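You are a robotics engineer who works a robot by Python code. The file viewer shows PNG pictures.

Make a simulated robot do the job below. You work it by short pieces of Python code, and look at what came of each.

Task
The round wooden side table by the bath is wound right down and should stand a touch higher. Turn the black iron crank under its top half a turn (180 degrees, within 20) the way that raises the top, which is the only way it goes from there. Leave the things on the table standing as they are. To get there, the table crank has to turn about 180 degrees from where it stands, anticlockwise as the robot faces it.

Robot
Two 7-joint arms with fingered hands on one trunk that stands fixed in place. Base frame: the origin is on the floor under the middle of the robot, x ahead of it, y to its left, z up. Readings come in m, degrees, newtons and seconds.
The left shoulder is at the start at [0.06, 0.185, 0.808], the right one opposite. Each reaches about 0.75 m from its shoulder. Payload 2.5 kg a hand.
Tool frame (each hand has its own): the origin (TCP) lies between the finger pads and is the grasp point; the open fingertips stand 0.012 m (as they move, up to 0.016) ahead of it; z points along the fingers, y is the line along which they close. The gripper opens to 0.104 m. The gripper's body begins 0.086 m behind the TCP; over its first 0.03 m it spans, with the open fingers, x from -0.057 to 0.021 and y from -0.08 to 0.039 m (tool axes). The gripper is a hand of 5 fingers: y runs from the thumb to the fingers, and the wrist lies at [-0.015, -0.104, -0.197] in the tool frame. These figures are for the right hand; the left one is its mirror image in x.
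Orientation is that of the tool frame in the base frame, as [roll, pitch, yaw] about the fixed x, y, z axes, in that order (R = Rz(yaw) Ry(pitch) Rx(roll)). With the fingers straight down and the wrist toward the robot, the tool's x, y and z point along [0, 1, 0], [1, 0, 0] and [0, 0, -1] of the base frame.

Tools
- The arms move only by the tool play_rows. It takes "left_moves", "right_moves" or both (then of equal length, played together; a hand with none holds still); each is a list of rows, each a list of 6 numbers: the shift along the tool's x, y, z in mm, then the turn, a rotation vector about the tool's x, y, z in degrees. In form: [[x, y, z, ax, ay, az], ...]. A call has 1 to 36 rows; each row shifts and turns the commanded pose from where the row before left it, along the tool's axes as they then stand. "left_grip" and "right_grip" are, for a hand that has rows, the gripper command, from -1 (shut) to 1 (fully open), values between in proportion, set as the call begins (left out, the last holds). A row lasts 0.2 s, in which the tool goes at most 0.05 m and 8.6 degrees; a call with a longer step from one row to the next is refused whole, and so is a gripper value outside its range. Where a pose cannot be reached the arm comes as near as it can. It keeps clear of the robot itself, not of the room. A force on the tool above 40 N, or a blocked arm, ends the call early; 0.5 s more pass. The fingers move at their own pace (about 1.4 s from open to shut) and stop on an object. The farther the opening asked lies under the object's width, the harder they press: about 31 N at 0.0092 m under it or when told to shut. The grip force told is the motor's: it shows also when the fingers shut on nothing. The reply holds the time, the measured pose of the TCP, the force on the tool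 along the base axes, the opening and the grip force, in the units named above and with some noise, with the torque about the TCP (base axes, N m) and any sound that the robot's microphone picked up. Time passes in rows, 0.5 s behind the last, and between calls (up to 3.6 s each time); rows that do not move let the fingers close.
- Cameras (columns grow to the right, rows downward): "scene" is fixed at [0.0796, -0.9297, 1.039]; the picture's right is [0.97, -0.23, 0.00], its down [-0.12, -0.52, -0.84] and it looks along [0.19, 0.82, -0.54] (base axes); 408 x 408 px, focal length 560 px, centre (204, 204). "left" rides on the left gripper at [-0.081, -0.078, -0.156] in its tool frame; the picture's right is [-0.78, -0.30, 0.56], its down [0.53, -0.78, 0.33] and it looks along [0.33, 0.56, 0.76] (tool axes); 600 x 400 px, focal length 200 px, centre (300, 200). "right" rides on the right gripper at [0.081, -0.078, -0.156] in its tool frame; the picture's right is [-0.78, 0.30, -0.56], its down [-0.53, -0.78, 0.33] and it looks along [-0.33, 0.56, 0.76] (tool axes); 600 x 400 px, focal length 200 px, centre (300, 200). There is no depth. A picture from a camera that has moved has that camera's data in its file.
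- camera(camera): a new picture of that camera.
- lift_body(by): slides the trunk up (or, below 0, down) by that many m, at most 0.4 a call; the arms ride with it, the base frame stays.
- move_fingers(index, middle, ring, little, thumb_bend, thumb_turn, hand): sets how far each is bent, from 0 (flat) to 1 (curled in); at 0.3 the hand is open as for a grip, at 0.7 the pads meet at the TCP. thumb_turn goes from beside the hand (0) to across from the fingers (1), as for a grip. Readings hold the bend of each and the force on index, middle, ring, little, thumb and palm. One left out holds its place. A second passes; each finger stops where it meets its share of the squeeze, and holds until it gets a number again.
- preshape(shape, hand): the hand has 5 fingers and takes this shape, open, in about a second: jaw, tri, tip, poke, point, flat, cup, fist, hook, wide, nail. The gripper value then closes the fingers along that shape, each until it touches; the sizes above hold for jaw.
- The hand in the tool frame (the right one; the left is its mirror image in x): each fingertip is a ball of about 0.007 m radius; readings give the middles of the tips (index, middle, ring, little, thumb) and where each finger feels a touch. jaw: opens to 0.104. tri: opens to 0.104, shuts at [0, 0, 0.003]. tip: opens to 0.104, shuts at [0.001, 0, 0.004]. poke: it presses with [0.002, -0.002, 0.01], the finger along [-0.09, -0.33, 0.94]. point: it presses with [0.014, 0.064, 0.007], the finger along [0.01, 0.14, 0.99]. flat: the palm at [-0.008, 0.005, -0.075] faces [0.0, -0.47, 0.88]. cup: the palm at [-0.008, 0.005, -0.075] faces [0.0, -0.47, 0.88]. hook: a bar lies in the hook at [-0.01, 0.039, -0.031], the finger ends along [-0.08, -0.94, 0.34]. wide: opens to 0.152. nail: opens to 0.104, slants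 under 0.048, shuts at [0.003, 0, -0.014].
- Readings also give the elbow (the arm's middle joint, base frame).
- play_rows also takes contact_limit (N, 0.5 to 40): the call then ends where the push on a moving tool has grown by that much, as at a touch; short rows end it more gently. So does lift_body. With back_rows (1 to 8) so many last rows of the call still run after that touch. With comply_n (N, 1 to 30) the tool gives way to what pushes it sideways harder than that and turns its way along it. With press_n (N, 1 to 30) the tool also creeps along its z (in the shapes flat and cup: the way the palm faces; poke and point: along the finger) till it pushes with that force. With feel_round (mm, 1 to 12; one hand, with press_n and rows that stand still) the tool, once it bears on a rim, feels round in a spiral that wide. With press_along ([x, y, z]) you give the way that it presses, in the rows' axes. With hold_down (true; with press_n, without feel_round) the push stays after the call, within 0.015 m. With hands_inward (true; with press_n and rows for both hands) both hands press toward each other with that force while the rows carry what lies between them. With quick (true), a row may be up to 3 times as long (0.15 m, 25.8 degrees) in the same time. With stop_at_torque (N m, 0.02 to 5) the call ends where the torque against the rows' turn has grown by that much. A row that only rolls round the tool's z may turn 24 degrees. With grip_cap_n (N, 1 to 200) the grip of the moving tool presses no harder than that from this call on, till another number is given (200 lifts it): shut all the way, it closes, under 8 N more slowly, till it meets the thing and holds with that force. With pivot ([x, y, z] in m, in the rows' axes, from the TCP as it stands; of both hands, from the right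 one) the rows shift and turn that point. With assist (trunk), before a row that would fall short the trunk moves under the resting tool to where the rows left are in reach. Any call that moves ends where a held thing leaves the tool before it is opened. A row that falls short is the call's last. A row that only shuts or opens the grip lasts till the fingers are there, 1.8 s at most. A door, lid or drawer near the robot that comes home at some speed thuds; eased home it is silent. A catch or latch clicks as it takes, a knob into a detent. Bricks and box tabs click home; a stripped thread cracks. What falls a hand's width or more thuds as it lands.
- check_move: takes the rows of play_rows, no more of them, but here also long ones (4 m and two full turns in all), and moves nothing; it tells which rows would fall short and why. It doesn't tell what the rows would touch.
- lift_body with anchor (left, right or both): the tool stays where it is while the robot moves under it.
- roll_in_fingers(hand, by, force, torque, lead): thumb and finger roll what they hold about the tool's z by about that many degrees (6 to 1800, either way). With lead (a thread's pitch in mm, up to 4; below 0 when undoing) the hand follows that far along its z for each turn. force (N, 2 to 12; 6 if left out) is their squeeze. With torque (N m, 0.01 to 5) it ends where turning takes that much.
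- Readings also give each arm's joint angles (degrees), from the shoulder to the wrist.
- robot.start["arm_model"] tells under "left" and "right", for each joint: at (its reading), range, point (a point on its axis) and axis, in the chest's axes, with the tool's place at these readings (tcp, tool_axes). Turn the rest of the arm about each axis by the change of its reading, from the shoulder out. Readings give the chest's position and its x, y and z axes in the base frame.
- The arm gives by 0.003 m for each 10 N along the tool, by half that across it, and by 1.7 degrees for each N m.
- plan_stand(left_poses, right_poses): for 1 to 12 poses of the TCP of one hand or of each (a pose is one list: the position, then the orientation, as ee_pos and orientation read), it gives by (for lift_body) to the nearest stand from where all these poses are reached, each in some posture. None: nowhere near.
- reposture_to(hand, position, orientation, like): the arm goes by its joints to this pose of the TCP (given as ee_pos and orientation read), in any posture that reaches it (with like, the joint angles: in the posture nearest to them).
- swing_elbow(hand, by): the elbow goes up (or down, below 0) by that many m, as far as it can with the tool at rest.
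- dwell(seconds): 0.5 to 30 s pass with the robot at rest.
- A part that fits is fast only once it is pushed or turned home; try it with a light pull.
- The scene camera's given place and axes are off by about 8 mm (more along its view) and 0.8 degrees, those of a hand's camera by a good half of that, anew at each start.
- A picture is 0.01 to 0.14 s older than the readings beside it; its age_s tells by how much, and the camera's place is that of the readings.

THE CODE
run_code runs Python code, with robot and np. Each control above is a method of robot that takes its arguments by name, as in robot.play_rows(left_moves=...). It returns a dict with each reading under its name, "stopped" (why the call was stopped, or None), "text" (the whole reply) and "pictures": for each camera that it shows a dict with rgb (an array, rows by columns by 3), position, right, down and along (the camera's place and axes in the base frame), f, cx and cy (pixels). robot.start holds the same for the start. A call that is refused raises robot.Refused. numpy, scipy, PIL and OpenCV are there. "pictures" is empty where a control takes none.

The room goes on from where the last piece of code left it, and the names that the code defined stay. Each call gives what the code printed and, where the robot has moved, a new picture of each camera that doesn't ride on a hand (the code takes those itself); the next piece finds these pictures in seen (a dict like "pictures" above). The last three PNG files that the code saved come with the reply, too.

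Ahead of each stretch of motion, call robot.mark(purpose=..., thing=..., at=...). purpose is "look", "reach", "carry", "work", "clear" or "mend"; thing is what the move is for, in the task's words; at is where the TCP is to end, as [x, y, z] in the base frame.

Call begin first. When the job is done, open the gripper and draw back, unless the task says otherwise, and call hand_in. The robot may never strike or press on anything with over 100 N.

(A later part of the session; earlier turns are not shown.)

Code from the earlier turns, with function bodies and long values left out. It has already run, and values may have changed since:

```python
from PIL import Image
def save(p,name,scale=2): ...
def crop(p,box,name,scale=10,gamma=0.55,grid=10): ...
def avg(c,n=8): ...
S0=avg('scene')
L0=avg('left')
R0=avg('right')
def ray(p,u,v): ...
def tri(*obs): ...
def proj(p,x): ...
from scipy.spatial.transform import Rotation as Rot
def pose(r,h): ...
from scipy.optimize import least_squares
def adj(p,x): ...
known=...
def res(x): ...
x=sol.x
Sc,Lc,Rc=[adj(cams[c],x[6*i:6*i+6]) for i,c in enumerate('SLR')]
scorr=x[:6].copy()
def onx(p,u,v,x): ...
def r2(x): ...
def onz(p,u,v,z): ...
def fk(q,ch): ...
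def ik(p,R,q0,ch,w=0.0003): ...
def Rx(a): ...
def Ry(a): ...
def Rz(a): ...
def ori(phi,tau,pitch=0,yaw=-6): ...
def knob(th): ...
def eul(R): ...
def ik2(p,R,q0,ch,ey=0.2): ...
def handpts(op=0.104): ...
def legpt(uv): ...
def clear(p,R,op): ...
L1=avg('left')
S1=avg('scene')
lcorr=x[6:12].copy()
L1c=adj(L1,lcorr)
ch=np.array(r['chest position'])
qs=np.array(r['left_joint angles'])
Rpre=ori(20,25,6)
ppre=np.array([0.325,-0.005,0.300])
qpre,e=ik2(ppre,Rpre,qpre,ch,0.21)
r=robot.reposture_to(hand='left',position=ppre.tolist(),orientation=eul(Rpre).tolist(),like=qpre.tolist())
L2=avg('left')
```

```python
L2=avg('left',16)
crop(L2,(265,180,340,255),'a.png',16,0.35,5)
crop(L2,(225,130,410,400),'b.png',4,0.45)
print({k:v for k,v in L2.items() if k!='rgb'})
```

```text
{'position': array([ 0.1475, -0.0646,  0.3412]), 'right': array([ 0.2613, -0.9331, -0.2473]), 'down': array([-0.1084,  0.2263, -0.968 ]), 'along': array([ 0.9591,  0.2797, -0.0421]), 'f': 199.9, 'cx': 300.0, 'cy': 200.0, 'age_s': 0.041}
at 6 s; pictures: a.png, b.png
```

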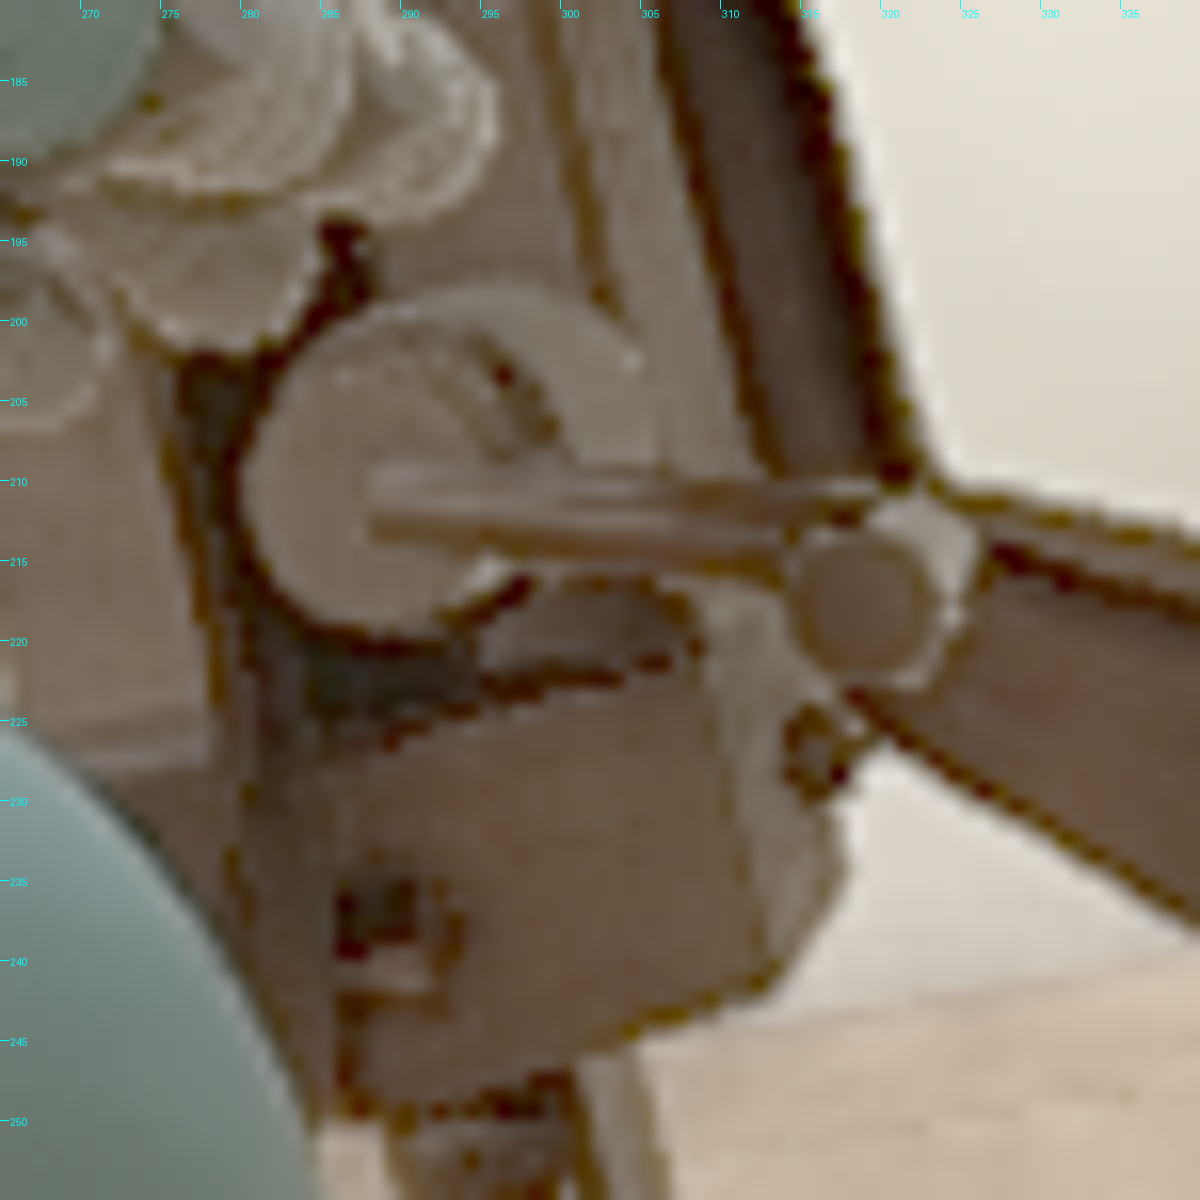

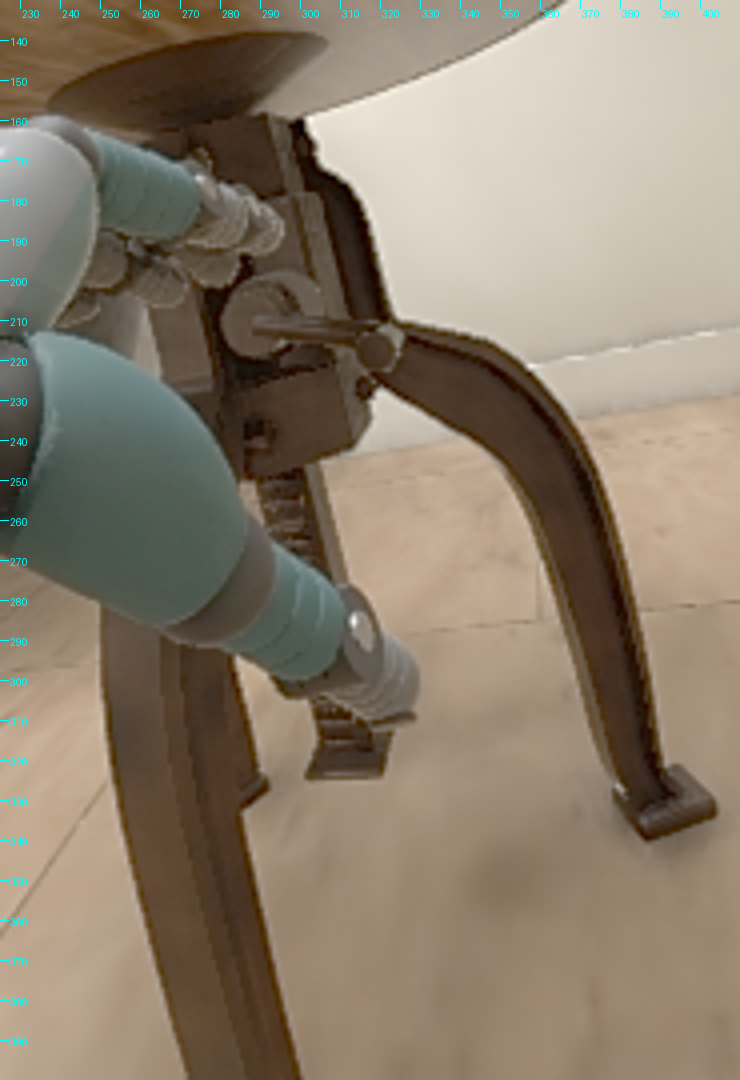

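```python
def adjc(p,x):
    M=np.array([p['right'],p['down'],p['along']]).T
    return adj(p,np.concatenate([M@x[:3],M@x[3:6]]))
base={'S':S0,'L':L0,'R':R0,'1':L1,'2':L2}
pts={'green':[('S',144.8,294.3),('L',505.5,260.8),('1',552.5,238.5)],'scr1':[('S',153.2,279.5),('L',454,258),('1',459,238)],'scr2':[('S',147.5,310.7),('L',552,244.2)],
'scr0':[('L',400.7,301),('1',374.3,307.7)],
'floor1':[('S',236,336.5),('L',403,202),('1',391.5,179)],'knob':[('S',254.3,239.5),('L',367.2,126.3),('1',330.2,48.9),('2',319.3,217.9)],
'elb':[('S',266.5,237),('L',359.8,117.8),('1',321,41.5),('2',322.3,214)],'hubf':[('1',283,60.5),('2',288.2,211)],
'f1':[('S',220,313),('L',377.5,225),('1',360,208)],'f2':[('S',322,343),('L',387,141),('R',163,197),('1',374.5,110),('2',391,330)],'f3':[('S',294,272),('L',317,181),('1',294,162)],
'rivet':[('S',275.3,207),('R',58,187),('2',364.5,92)],'rivA':[('L',375.2,62.5),('2',292,88)],'rivB':[('L',300.5,145),('2',191.7,113.5)],'rack':[('S',279,282),('L',349,168),('1',325,141),('2',312,319)],
'corner':[('L',342,132.3),('1',307.3,79.3),('2',313,242)]}
pR,RR=pose(r,'right')
known2=known+[('2',pR+RR@np.array(r['right_fingertips'][0]),(481.5,173),2.5),('2',pR+RR@np.array(r['right_fingertips'][4]),(570,170),4)]
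names=list(pts)
def C_(x):
    return {'S':adj(S0,x[:6]),'R':adjc(R0,x[12:18]),'L':adjc(L0,x[6:12]),'1':adjc(adj(L1,x[18:24]),x[6:12]),'2':adjc(adj(L2,x[24:30]),x[6:12])}
def res(x):
    C=C_(x)
    r=[x[0:3]/0.008,x[3:6]/0.8,x[6:9]/0.003,x[9:12]/0.4,x[12:15]/0.003,x[15:18]/0.4,x[18:21]/0.0007,x[21:24]/0.1,x[24:27]/0.0007,x[27:30]/0.1]
    for c,X,uv,s in known2: r.append((proj(C[c],X)-uv)/s)
    for i,n in enumerate(names):
        X=x[30+3*i:33+3*i]
        for c,u,v in pts[n]: r.append((proj(C[c],X)-(u,v))/(1.5 if n in('f1','f2','f3','rack') else 0.7))
        if n=='floor1': r.append([X[2]/0.001])
        if n in('f1','f2','f3'): r.append([(X[2]-0.007)/0.004])
    return np.concatenate(r)
x0=np.concatenate([np.zeros(30)]+[tri(*[(base[c],u,v) for c,u,v in pts[n]])[0] for n in names])
sol=least_squares(res,x0,loss='soft_l1');x2=sol.x
np.set_printoptions(suppress=True,linewidth=150)
print(x2[:30].reshape(5,6).round(4),sol.cost)
X={n:x2[30+3*i:33+3*i] for i,n in enumerate(names)};C=C_(x2)
for n in names: print(n,X[n].round(4),[(c,(proj(C[c],X[n])-(u,v)).round(1).tolist()) for c,u,v in pts[n]])
for c,Xk,uv,s in known2: print(c,(proj(C[c],Xk)-uv).round(1))
print('stem',(X['elb']-X['knob']).round(4),'arm',(X['elb']-X['hubf']).round(4))
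# boss behind hub
print('boss',tri((C['1'],275,46),(C['2'],296,209)))
```

```text
[[ 0.0087  0.0008 -0.0123 -0.9995  0.1608  0.3042]
 [ 0.0014  0.001  -0.003   0.0079  0.1417 -0.4287]
 [-0.0004 -0.0055  0.0045 -0.0592  0.192   0.1189]
 [-0.     -0.0001  0.0004 -0.0178 -0.0205  0.0028]
 [-0.      0.0001 -0.     -0.0175 -0.0018 -0.0001]] 15.733917313193288
green [ 0.1619 -0.0449  0.2202] [('S', [0.1, -0.0]), ('L', [0.1, 0.0]), ('1', [-0.1, -0.0])]
scr1 [0.1867 0.0003 0.2179] [('S', [0.2, -0.0]), ('L', [-0.1, 0.1]), ('1', [0.1, 0.0])]
scr2 [ 0.1609 -0.093   0.2187] [('S', [0.1, -0.0]), ('L', [0.0, 0.0])]
scr0 [0.1619 0.0942 0.2178] [('L', [-0.0, -0.1]), ('1', [0.0, 0.1])]
floor1 [ 0.3786 -0.0031  0.    ] [('S', [-0.3, 0.1]), ('L', [-0.5, -0.8]), ('1', [0.2, 0.2])]
knob [ 0.409  -0.0103  0.2985] [('S', [0.4, -0.3]), ('L', [0.5, 0.5]), ('1', [-0.2, -0.1]), ('2', [-0.0, 0.1])]
elb [ 0.4363 -0.0096  0.2989] [('S', [0.2, 0.2]), ('L', [0.1, 0.3]), ('1', [0.0, -0.5]), ('2', [-0.5, 0.4])]
hubf [0.4343 0.0395 0.3152] [('1', [-0.0, 0.2]), ('2', [0.2, -0.3])]
f1 [0.3561 0.0855 0.0038] [('S', [-1.9, -1.2]), ('L', [-0.4, -1.5]), ('1', [0.6, -0.4])]
f2 [ 0.5749 -0.0699  0.006 ] [('S', [-0.2, -1.3]), ('L', [-0.5, 0.1]), ('R', [0.7, 0.6]), ('1', [-0.5, -0.0]), ('2', [0.5, 0.2])]
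f3 [0.6014 0.1909 0.0066] [('S', [0.2, -0.7]), ('L', [0.2, 0.1]), ('1', [0.5, 0.1])]
rivet [ 0.4135 -0.1011  0.4389] [('S', [-0.4, 0.7]), ('R', [0.0, -0.1]), ('2', [-0.1, -0.2])]
rivA [ 0.3421 -0.0288  0.4398] [('L', [-0.0, 0.0]), ('2', [0.0, -0.0])]
rivB [0.3163 0.0704 0.4405] [('L', [0.0, -0.1]), ('2', [-0.1, 0.1])]
rack [0.5078 0.0697 0.0891] [('S', [-0.2, 0.0]), ('L', [-1.0, 1.5]), ('1', [0.1, 0.5]), ('2', [1.7, -0.8])]
corner [0.4864 0.0274 0.2461] [('L', [0.2, 0.1]), ('1', [-0.3, -0.0]), ('2', [0.1, 0.1])]
S [-0.1  0.4]
S [-0.4  0.4]
S [ 1.2 -0. ]
S [-0.1 -1.7]
L [0.7 0.8]
L [ 0.9 -2.9]
R [-4.3  1.6]
R [-3.5 -2.2]
2 [1.1 1.4]
2 [-2.8 -0.1]
stem [0.0273 0.0008 0.0003] arm [ 0.002  -0.0491 -0.0163]
boss (array([0.4818, 0.04  , 0.3132]), [0.0029, 0.0029])
at 6 s; pictures: none, as the robot has not moved
```

```python
Sc=C['S'];TC=np.array([0.509,0.069])
prof=np.array([legpt(uv) for uv in [(257,217.5),(248,221),(237,227),(229,236),(223,247),(220.5,262),(220.5,290)]]);print(prof.tolist())
hub=np.array([0.412,0.0395,0.315]);rad=0.0525;yaw=0;th0=-18.3
def oo(phi,tau,pitch): return ori(phi,tau,pitch,0)
def tcp_for(th,R): return knob(th)-R@np.array([0.0015,0,0])
for (p0_,p1_,t0_,t1_,pi0,pi1) in [(15,125,22,15,8,6),(15,125,20,10,10,6),(15,130,20,8,10,4),(15,130,18,5,12,4),(20,130,20,10,8,8),(10,135,20,5,12,6)]:
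    q=np.array(r['left_joint angles']);out=[];Q=[]
    for s in np.linspace(0,1,19):
        R=oo(p0_+(p1_-p0_)*s,t0_+(t1_-t0_)*s,pi0+(pi1-pi0)*s);p=tcp_for(th0+180*s,R);q,e=ik2(p,R,q,ch,0.21);out.append(list(clear(p,R,0.014).values())+[e]);Q.append(q)
    out=np.array(out);print((p0_,p1_,t0_,t1_,pi0,pi1),out.min(0)[:3],out.argmin(0)[:3],out[:,3].max().round(4),Q[0].round(0),Q[-1].round(0))
# check my hand model against the scene picture
S2=avg('scene');S2c=adj(S2,x2[:6]);pL,RL=pose(r,'left')
from PIL import ImageDraw
box=(125,185,255,285);sc=9
im=Image.fromarray(S2['rgb'].astype('uint8')).crop(box).resize(((box[2]-box[0])*sc,(box[3]-box[1])*sc),Image.BICUBIC);d=ImageDraw.Draw(im)
for s_ in handpts(0.104):
    Xw=pL+RL@s_[:3];u,v=(proj(S2c,Xw)-box[:2])*sc;rr_=s_[3]*560/((Xw-S2c['position'])@S2c['along'])*sc
    d.ellipse([u-rr_,v-rr_,u+rr_,v+rr_],outline=(255,0,0))
im.save('a.png')
```

```text
[[0.068, 0.292], [0.088, 0.283], [0.114, 0.268], [0.132, 0.244], [0.145, 0.213], [0.15, 0.167], [0.149, 0.077]]
(15, 125, 22, 15, 8, 6) [0.012 0.031 0.01 ] [ 7  0 18] 0.0 [  2.   9. -64.  81.  82.  70. -55.] [-14.   8. -41. 104. 106.  61.  23.]
(15, 125, 20, 10, 10, 6) [0.012 0.032 0.012] [ 7  0 18] 0.0 [  3.   9. -66.  81.  84.  71. -56.] [-10.   8. -46. 104. 111.  71.  21.]
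(15, 130, 20, 8, 10, 4) [0.015 0.032 0.012] [ 7  0 18] 0.0 [  3.   9. -66.  81.  84.  71. -56.] [ -9.   8. -47. 104. 113.  73.  25.]
(15, 130, 18, 5, 12, 4) [0.014 0.033 0.013] [ 8  0 18] 0.0 [  4.   9. -67.  80.  85.  73. -56.] [ -6.   9. -49. 104. 116.  79.  24.]
(20, 130, 20, 10, 8, 8) [0.015 0.026 0.013] [ 8  0 18] 0.0 [  6.   9. -70.  78.  86.  77. -49.] [-10.   8. -45. 107. 116.  72.  20.]
(10, 135, 20, 5, 12, 6) [0.012 0.039 0.014] [ 7  0 18] 0.0 [  0.   9. -62.  84.  83.  66. -63.] [ -6.   9. -48. 107. 121.  79.  24.]
at 6 s; pictures: a.png
```

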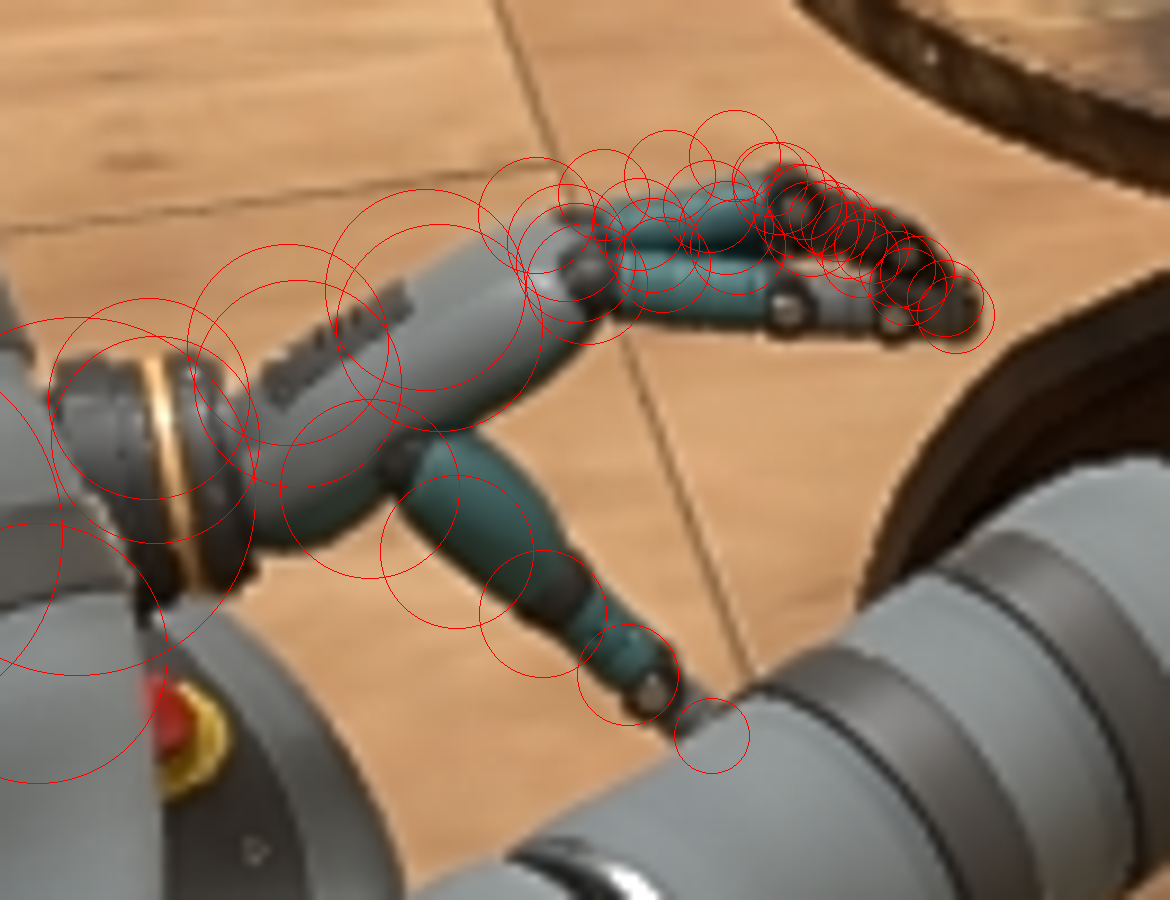

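```python
def rows_from(p,R,poses):
    rows=[]
    for p2,R2 in poses:
        rows.append(list(R.T@(p2-p)*1000)+list(np.degrees(Rot.from_matrix(R.T@R2).as_rotvec())));p,R=p2,R2
    return [[float(v) for v in row] for row in rows]
def interp(p,R,p2,R2,ss):
    rv=Rot.from_matrix(R.T@R2).as_rotvec()
    return [(p+(p2-p)*s,R@Rot.from_rotvec(rv*s).as_matrix()) for s in ss]
def arcR(s): return oo(15+120*s,19-11*s,8-3*s)
def arc(s):
    R=arcR(s);return tcp_for(th0+180*s,R),R
pc,Rcmd=ppre.copy(),Rpre.copy()
pg,Rg=arc(0);print(pg)
pnear=pg-[0.008,0,0]
app=interp(pc,Rcmd,pnear,Rg,[0.1,0.25,0.42,0.59,0.74,0.86,0.95,1])
rows=rows_from(pc,Rcmd,app+[arc(s) for s in np.linspace(0,1,25)])
print(robot.check_move(left_moves=rows)['text'])
print(np.array([list(clear(*arc(s),0.014).values()) for s in np.linspace(0,1,19)]).min(0))
print([list(map(float,clear(p,R,0.104).values())) for p,R in app])
```

```text
[ 0.41205403 -0.01179373  0.29889985]
every row is in reach
left fingertips at the last pose, as now bent (base frame): [[0.42, 0.135, 0.296], [0.42, 0.124, 0.283], [0.415, 0.113, 0.27], [0.395, 0.102, 0.262], [0.41, 0.049, 0.375]]
[0.017 0.023 0.013]
[[0.046, 0.033, 0.073], [0.046, 0.028, 0.068], [0.046, 0.024, 0.064], [0.046, 0.021, 0.06], [0.046, 0.02, 0.056], [0.046, 0.02, 0.054], [0.046, 0.02, 0.053], [0.046, 0.021, 0.053]]
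at 6 s; pictures: scene
```

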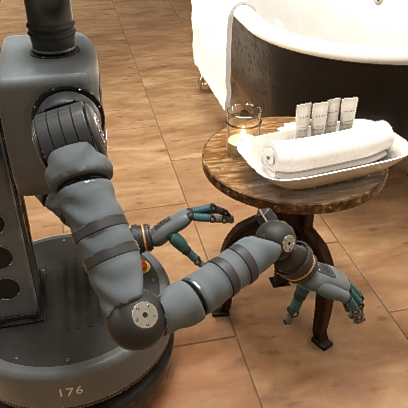

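```python
robot.mark(purpose="reach",thing="table crank",at=pg.tolist())
r=robot.play_rows(left_moves=rows_from(pc,Rcmd,app),left_grip=-0.35);print(r['text'])
pc,Rcmd=app[-1]
L3=avg('left',12);L3c=adjc(L3,x2[6:12])
crop(L3,(240,180,370,290),'a.png',9,0.4)
print('pred knob',proj(L3c,X['knob']),'hub',proj(L3c,X['hubf']),'elb',proj(L3c,X['elb']))
pL,RL=pose(r,'left')
for t in r['left_fingertips']: print(proj(L3c,pL+RL@t).round(1),(pL+RL@t).round(4))
```

```text
time_s: 7.7
left_ee_pos: [0.4057, -0.0117, 0.2998]
left_orientation: [117.5, 14.7, 91.9]
left_force: [0.9, -0.7, -0.8]
left_ft_torque: [0.0, 0.0, -0.04]
left_grip_width: 0.0321
left_gripper_force: 0.1
left_shape: jaw
left_bend: [0.57, 0.57, 0.57, 0.57, 0.58, 1.0]
left_finger forces: [0.1, 0.1, 0.0, 0.0, 0.0, 0.0]
left_fingertips: [[-0.0062, 0.024, 0.0035], [0.0115, 0.0231, 0.004], [0.027, 0.0248, 0.0], [0.0415, 0.0268, -0.0124], [-0.0004, -0.0242, 0.0026]]
left_joint angles: [-11.6, -1.4, -43.4, 78.3, 55.3, 57.1, -45.1]
left_elbow: [0.0198, 0.1655, 0.395]
right_ee_pos: [0.4561, -0.2568, 0.301]
right_orientation: [-179.9, -0.1, 90.1]
right_force: [0.5, -0.4, -0.6]
right_ft_torque: [0.03, 0.0, -0.01]
right_grip_width: 0.1033
right_gripper_force: 0.1
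right_shape: jaw
right_bend: [0.3, 0.3, 0.3, 0.3, 0.3, 0.97]
right_finger forces: [0.1, 0.1, 0.0, 0.0, 0.0, 0.0]
right_fingertips: [[0.0056, 0.0586, 0.0029], [-0.0104, 0.0588, 0.0039], [-0.0275, 0.0591, -0.0002], [-0.0428, 0.0573, -0.0187], [-0.0002, -0.0603, 0.0023]]
right_joint angles: [13.1, 48.2, -24.2, 107.2, 30.5, -63.9, 32.4]
right_elbow: [0.1175, -0.38, 0.4869]
left joints allow a turn about the tool's z of: [280.0, -10.0]
trunk travel left (down, up): [-0.218, 0.632]
chest position: [0.001, -0.0003, 0.6623]
chest axes: [[1.0, 0.0, -0.0021], [0.0, 1.0, 0.0015], [0.0021, -0.0015, 1.0]]
pred knob [299.31435827 235.59640044] hub [267.22239149 226.66903427] elb [308.20254538 229.66164496]
[298.7 212.4] [ 0.4199 -0.0122  0.3204]
[286.3 221.7] [0.4194 0.0046 0.3149]
[272.8 226.5] [0.4161 0.0204 0.3142]
[254.7 228.8] [0.4055 0.0359 0.3178]
[308.4 258.6] [ 0.397  -0.0181  0.278 ]
at 8 s; pictures: scene, a.png
```

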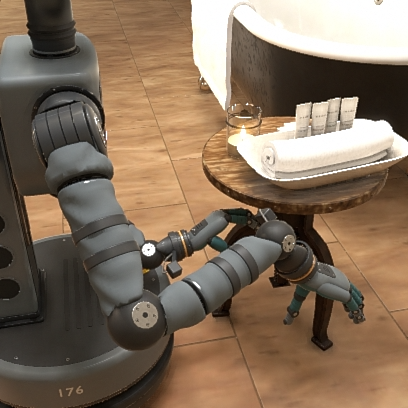

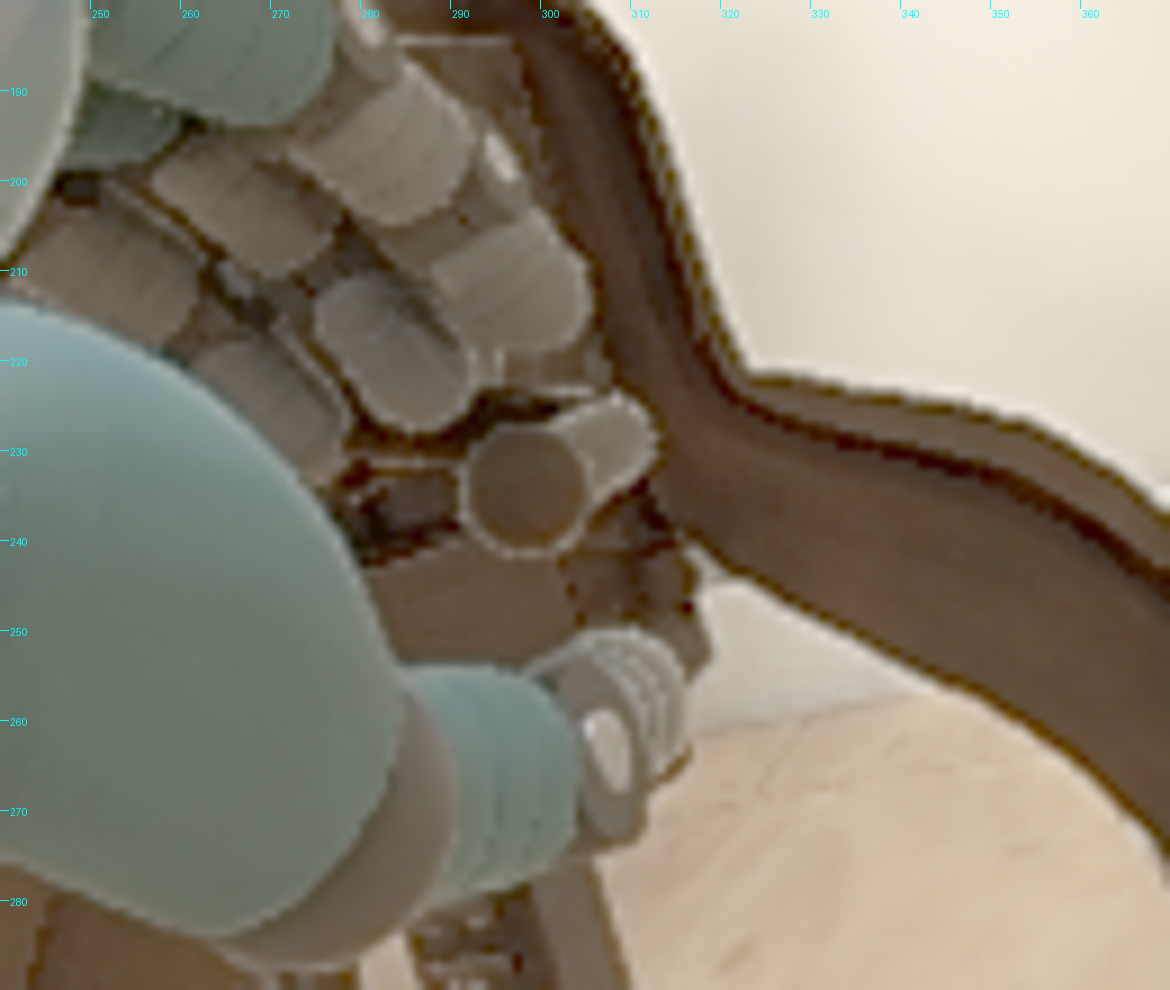

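```python
hub=np.array([0.413,0.040,0.3155])
pg,Rg=arc(0)
robot.mark(purpose="reach",thing="table crank",at=pg.tolist())
ps=interp(pc,Rcmd,pg,Rg,[0.6,1,1,1,1])
r=robot.play_rows(left_moves=rows_from(pc,Rcmd,ps),left_grip=-1,grip_cap_n=18)
pc,Rcmd=pg,Rg
def show(r):
    print('\n'.join(l for l in r['text'].split('\n') if not l.startswith(('right','chest','trunk'))))
show(r)
L4=avg('left',8);L4c=adjc(L4,x2[6:12])
crop(L4,(240,180,370,290),'a.png',9,0.4)
print('pred knob',proj(L4c,X['knob']))
```

```text
time_s: 9.2
left_ee_pos: [0.4138, -0.0116, 0.3001]
left_orientation: [117.6, 14.8, 91.9]
left_force: [0.7, -2.1, 0.1]
left_mean force: [-0.09, -0.19, 0.62]
left_ft_torque: [0.0, -0.07, -0.02]
left_grip_width: 0.0045
left_gripper_force: 13.3
left_shape: jaw
left_bend: [0.67, 0.7, 0.71, 0.71, 0.66, 1.0]
left_finger forces: [7.3, 1.6, 0.1, 0.0, 8.3, 0.1]
left_fingertips: [[-0.0064, 0.0093, 0.0048], [0.0109, 0.0066, 0.0041], [0.0289, 0.0014, 0.0008], [0.0429, 0.0038, -0.0114], [-0.0011, -0.0135, 0.0027]]
left_touch: [[-0.0031, 0.006, 0.006], [0.0064, 0.0047, 0.0046], -, -, [0.0009, -0.0073, 0.0005]]
left_joint angles: [-10.5, -1.6, -42.8, 77.7, 55.7, 56.1, -44.8]
left_elbow: [0.026, 0.165, 0.3959]
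left joints allow a turn about the tool's z of: [280.0, -10.0]
pred knob [295.15042064 237.63331919]
at 9 s; pictures: scene, a.png
```

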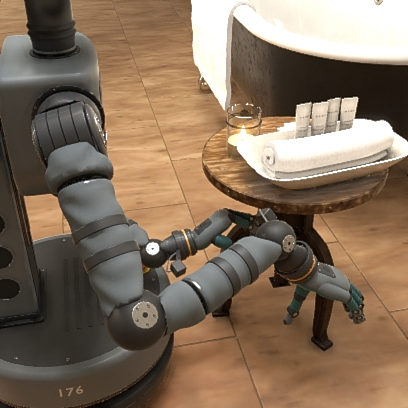

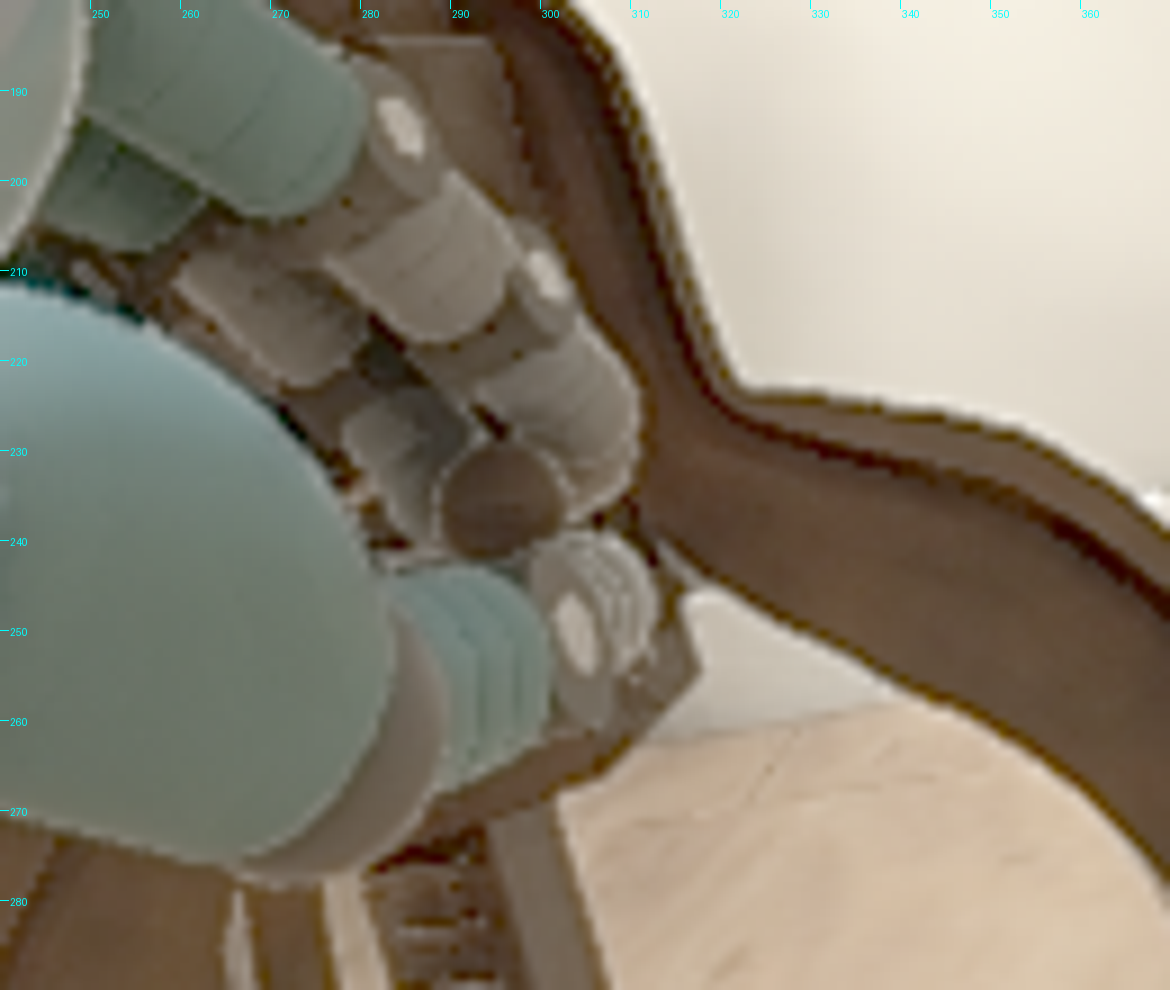

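```python
def turn(degs):
    global pc,Rcmd,r
    ps=[arc(d/180) for d in degs]
    robot.mark(purpose="work",thing="table crank",at=ps[-1][0].tolist())
    r=robot.play_rows(left_moves=rows_from(pc,Rcmd,ps))
    pc,Rcmd=ps[-1];show(r);print('stopped',r['stopped'],'cmd',pc.round(4))
def look(d,name='a.png'):
    L=avg('left',8);Lc_=adjc(L,x2[6:12])
    crop(L,(240,170,370,290),name,9,0.4)
    k=knob(th0+d);k[0]=0.409
    print('pred knob',proj(Lc_,k).round(1),'hub',proj(Lc_,X['hubf']).round(1))
    return Lc_
turn([3,8,15,22.5,30,37.5,42.5,45])
L5=look(45)
```

```text
time_s: 11.3
left_ee_pos: [0.4146, -0.0105, 0.3367]
left_orientation: [116.4, 44.6, 96.9]
left_force: [0.5, -6.1, -3.8]
left_ft_torque: [-0.01, -0.12, 0.02]
left_grip_width: 0.0017
left_gripper_force: 18.3
left_shape: jaw
left_bend: [0.69, 0.7, 0.71, 0.71, 0.67, 1.0]
left_finger forces: [12.3, 8.5, 0.1, 0.0, 15.1, 0.0]
left_fingertips: [[-0.006, 0.0071, 0.0044], [0.0107, 0.0062, 0.0038], [0.0266, 0.0008, 0.0], [0.0421, 0.0033, -0.0122], [-0.0005, -0.0112, 0.0031]]
left_touch: [[-0.0022, 0.0059, 0.0087], [0.007, 0.0035, 0.0042], -, -, [0.001, -0.0085, -0.0002]]
left_joint angles: [-7.7, -1.8, -49.6, 81.9, 69.4, 67.6, -28.7]
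left_elbow: [0.0387, 0.1616, 0.3927]
left joints allow a turn about the tool's z of: [310.0, -20.0]
stopped None cmd [ 0.4131 -0.008   0.3401]
pred knob [292.9 233.3] hub [266.7 237.3]
at 11 s; pictures: scene, a.png
```

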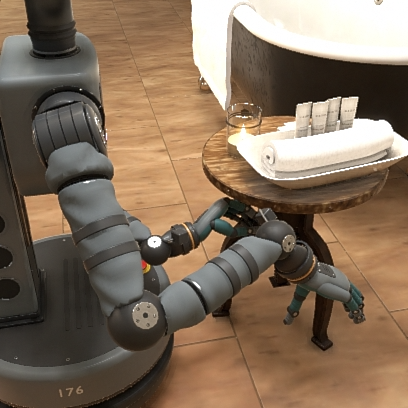

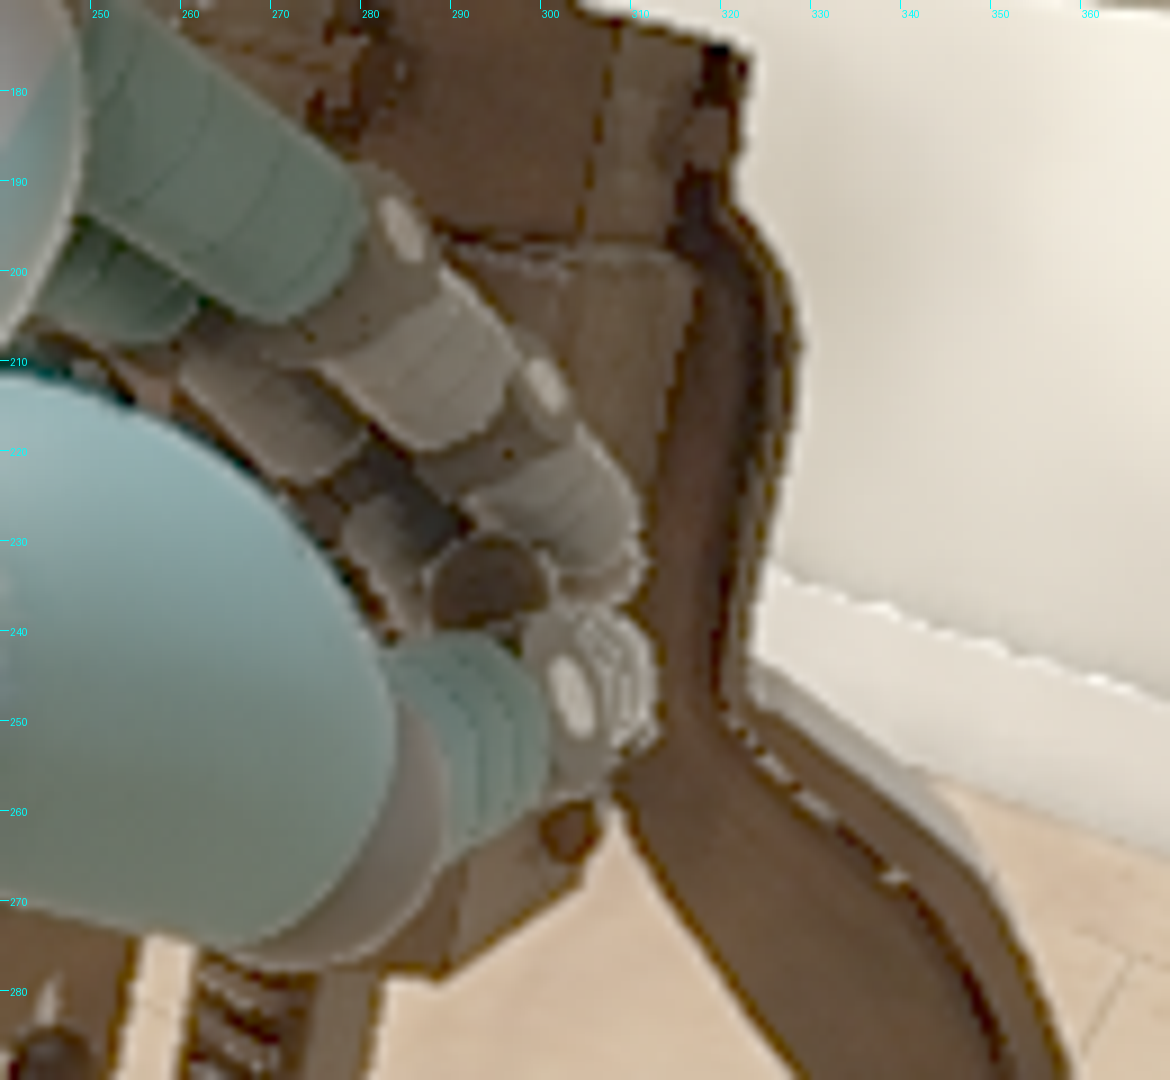

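```python
turn([48,54,61.5,69,76.5,84,91.5,99,106.5,114,121,125])
L6=look(125)
```

```text
time_s: 14.1
left_ee_pos: [0.4148, 0.0529, 0.3693]
left_orientation: [-113.1, 80.0, -124.4]
left_force: [2.5, -5.4, 0.8]
left_ft_torque: [-0.05, 0.07, 0.02]
left_grip_width: 0.0
left_gripper_force: 17.7
left_shape: jaw
left_bend: [0.71, 0.7, 0.72, 0.72, 0.69, 1.0]
left_finger forces: [9.2, 12.0, 0.0, 0.0, 15.5, 0.1]
left_fingertips: [[-0.0081, 0.0018, 0.0029], [0.0118, 0.005, 0.0039], [0.0272, -0.0002, -0.0003], [0.0422, 0.0018, -0.0124], [-0.0042, -0.0059, 0.0011]]
left_touch: [[-0.0036, 0.0023, -0.0009], [0.0091, 0.0051, 0.003], -, -, [-0.0022, -0.0033, -0.0005]]
left_joint angles: [-11.7, 0.0, -45.3, 100.3, 91.6, 70.3, -0.2]
left_elbow: [0.0188, 0.1731, 0.3967]
left joints allow a turn about the tool's z of: [360.0, -80.0]
stopped None cmd [0.4132 0.0553 0.3673]
pred knob [292.  235.1] hub [275.2 262.7]
at 14 s; pictures: scene, a.png
```

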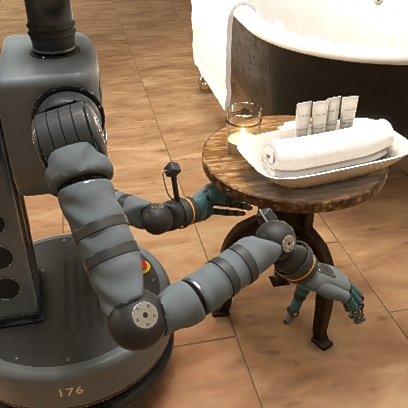

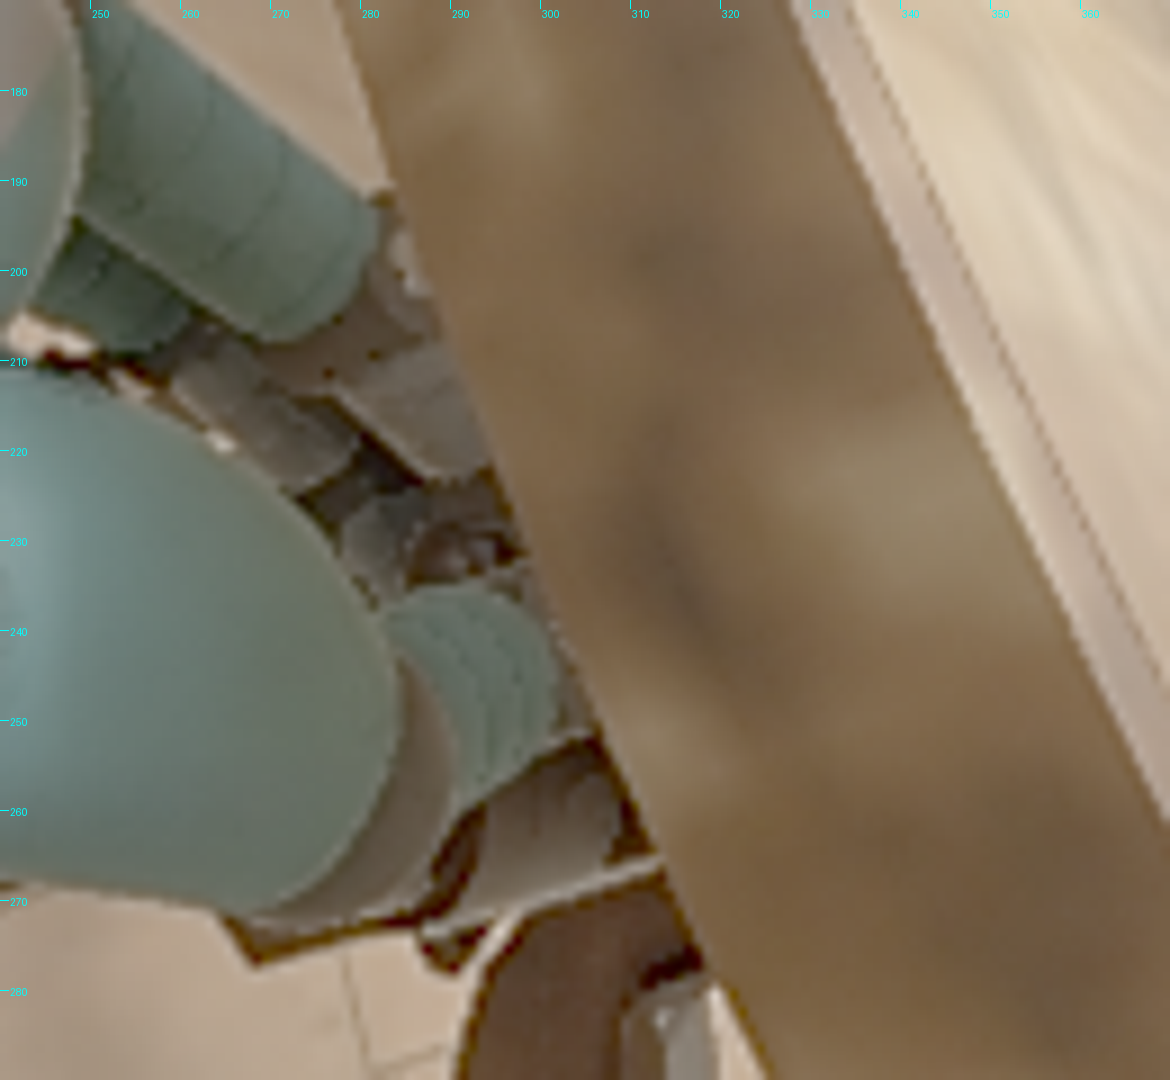

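```python
print([list(map(float,clear(*arc(d/180),0.008).values())) for d in (140,160,183)])
turn([128,134,141.5,149,156.5,164,171,177,181,183])
L7=look(180)
```

```text
[[0.03, 0.111, 0.036], [0.037, 0.106, 0.026], [0.041, 0.098, 0.013]]
time_s: 16.4
left_ee_pos: [0.415, 0.0905, 0.3348]
left_orientation: [-88.3, 43.0, -94.2]
left_force: [4.3, -1.3, 6.6]
left_ft_torque: [-0.05, 0.04, -0.11]
left_grip_width: 0.0
left_gripper_force: 18.0
left_shape: jaw
left_bend: [0.71, 0.71, 0.72, 0.72, 0.7, 0.99]
left_finger forces: [11.8, 14.0, 0.0, 0.0, 18.3, 0.0]
left_fingertips: [[-0.0083, 0.0032, 0.0043], [0.011, 0.0042, 0.0028], [0.0272, -0.0002, -0.0003], [0.0422, 0.0018, -0.0124], [-0.0057, -0.004, 0.0006]]
left_touch: [[-0.0046, 0.0027, -0.0007], [0.0079, 0.0038, 0.0025], -, -, [-0.0045, -0.0018, -0.001]]
left_joint angles: [-9.3, 8.5, -45.2, 107.3, 117.6, 71.7, 26.9]
left_elbow: [0.0265, 0.2112, 0.3944]
left joints allow a turn about the tool's z of: [80.0, -50.0]
stopped None cmd [0.4131 0.0917 0.3304]
pred knob [293.5 234.2] hub [280.7 276.4]
at 16 s; pictures: scene, a.png
```

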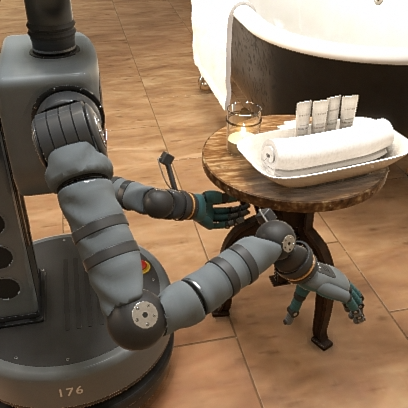

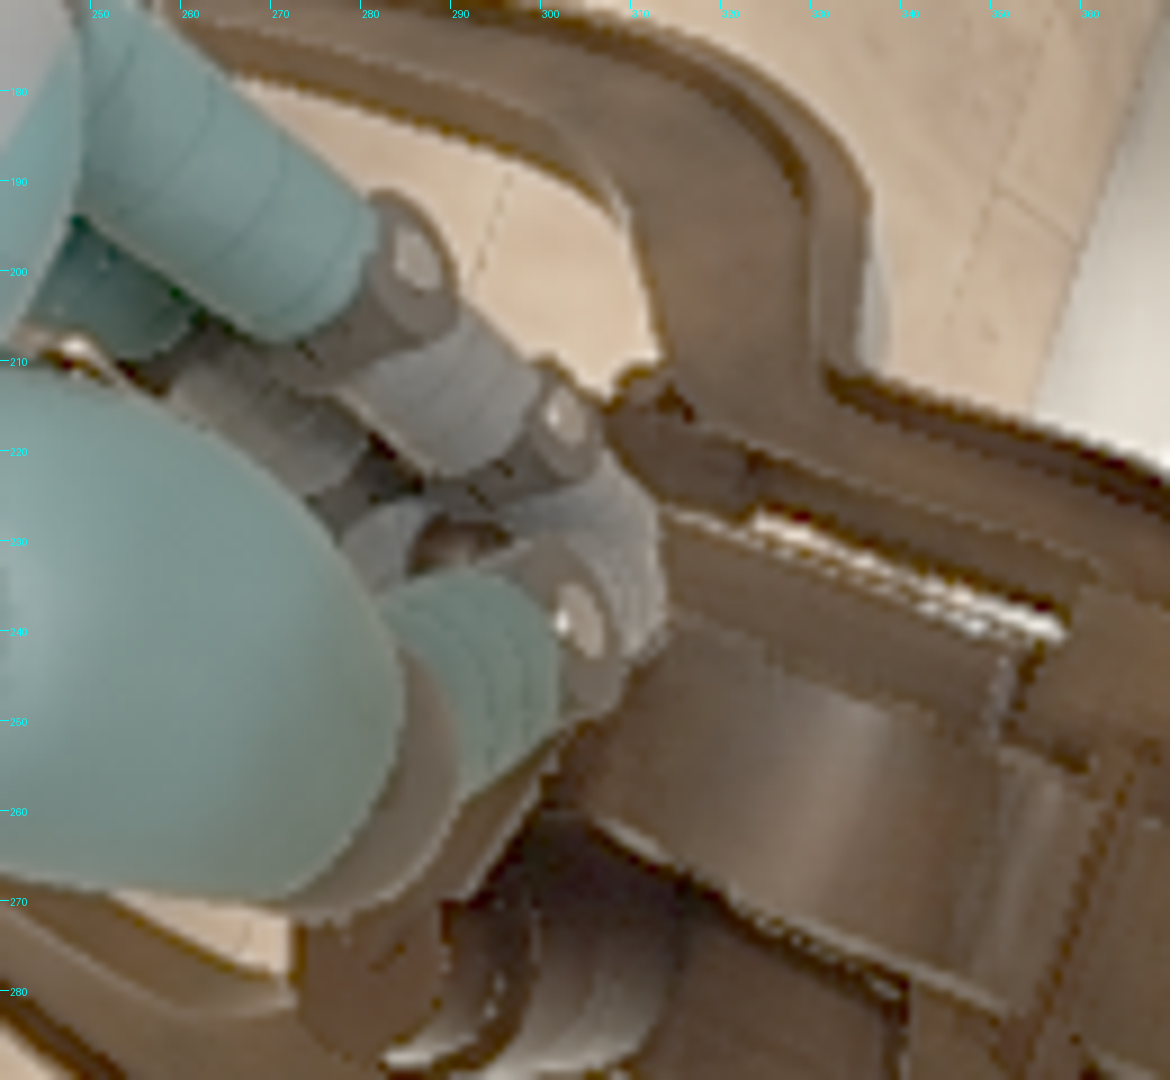

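```python
pm=pc+[-0.05,0,0.002];pe=pc+[-0.125,0.005,0.005]
a1=interp(pc,Rcmd,pm,Rcmd,[0.15,0.5,1]);a2=interp(pm,Rcmd,pe,Rcmd,[0.3,0.6,0.85,1])
print([list(map(float,clear(p,R,0.03).values())) for p,R in [(pc,Rcmd)]+a1]);print([list(map(float,clear(p,R,0.104).values())) for p,R in a2])
t=robot.check_move(left_moves=rows_from(pc,Rcmd,a1+a2))['text'];print(t)
if t.startswith('every row'):
    robot.mark(purpose="clear",thing="table crank",at=pe.tolist())
    r=robot.play_rows(left_moves=[[0]*6],left_grip=-0.42);show(r)
    if max(r['left_finger forces'])<1.5:
        r=robot.play_rows(left_moves=rows_from(pc,Rcmd,a1),contact_limit=None) if False else robot.play_rows(left_moves=rows_from(pc,Rcmd,a1))
        pc=pm;print(r['stopped'],r['left_force'])
        r=robot.play_rows(left_moves=rows_from(pc,Rcmd,a2),left_grip=1);pc=pe;show(r)
    L8=avg('left',12);L8c=adjc(L8,x2[6:12]);save(L8,'b.png',2)
    k=knob(th0+180);k[0]=0.409;u,v=proj(L8c,k);print('pred knob',u,v,'hub',proj(L8c,X['hubf']))
    crop(L8,(int(u)-55,int(v)-40,int(u)+45,int(v)+60),'a.png',11,0.4,5)
```

```text
[[0.041, 0.098, 0.006], [0.048, 0.094, 0.01], [0.053, 0.085, 0.02], [0.058, 0.073, 0.035]]
[[0.043, 0.061, 0.039], [0.043, 0.052, 0.058], [0.044, 0.047, 0.075], [0.048, 0.042, 0.086]]
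every row is in reach
left fingertips at the last pose, as now bent (base frame): [[0.293, 0.104, 0.339], [0.291, 0.09, 0.324], [0.286, 0.077, 0.317], [0.274, 0.069, 0.305], [0.289, 0.098, 0.342]]
time_s: 17.9
left_ee_pos: [0.4152, 0.0903, 0.3344]
left_orientation: [-88.3, 42.9, -94.2]
left_force: [0.3, -0.1, 0.5]
left_mean force: [0.14, -0.26, 1.33]
left_ft_torque: [0.0, 0.0, 0.01]
left_grip_width: 0.0319
left_gripper_force: 0.1
left_shape: jaw
left_bend: [0.58, 0.58, 0.58, 0.58, 0.57, 1.0]
left_finger forces: [0.0, 0.0, 0.1, 0.0, 0.1, 0.0]
left_fingertips: [[-0.0062, 0.0237, 0.0035], [0.0108, 0.0232, 0.0046], [0.027, 0.0216, 0.0005], [0.0416, 0.0245, -0.0124], [-0.0007, -0.0244, 0.0035]]
left_joint angles: [-9.2, 8.5, -45.2, 107.2, 117.6, 71.7, 26.8]
left_elbow: [0.0318, 0.2071, 0.3953]
left joints allow a turn about the tool's z of: [80.0, -50.0]
None [-0.4, 0.6, 0.4]
time_s: 20.2
left_ee_pos: [0.2896, 0.0953, 0.335]
left_orientation: [-89.0, 42.8, -94.7]
left_force: [-0.2, -1.3, 0.0]
left_ft_torque: [0.0, -0.01, 0.01]
left_grip_width: 0.0995
left_gripper_force: 0.2
left_shape: jaw
left_bend: [0.3, 0.3, 0.3, 0.31, 0.33, 0.98]
left_finger forces: [0.0, 0.0, 0.0, 0.0, 0.1, 0.0]
left_fingertips: [[-0.0064, 0.0589, 0.0039], [0.0109, 0.0589, 0.0032], [0.0265, 0.0587, -0.0011], [0.0433, 0.0575, -0.0197], [0.0005, -0.0588, 0.0016]]
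left_joint angles: [-28.8, 16.3, -54.6, 117.9, 101.2, 77.4, 37.1]
left_elbow: [-0.0576, 0.244, 0.4287]
left joints allow a turn about the tool's z of: [80.0, -180.0]
pred knob 344.429496703935 247.9113405156021 hub [331.47831131 275.68833859]
at 20 s; pictures: scene, b.png, a.png
```

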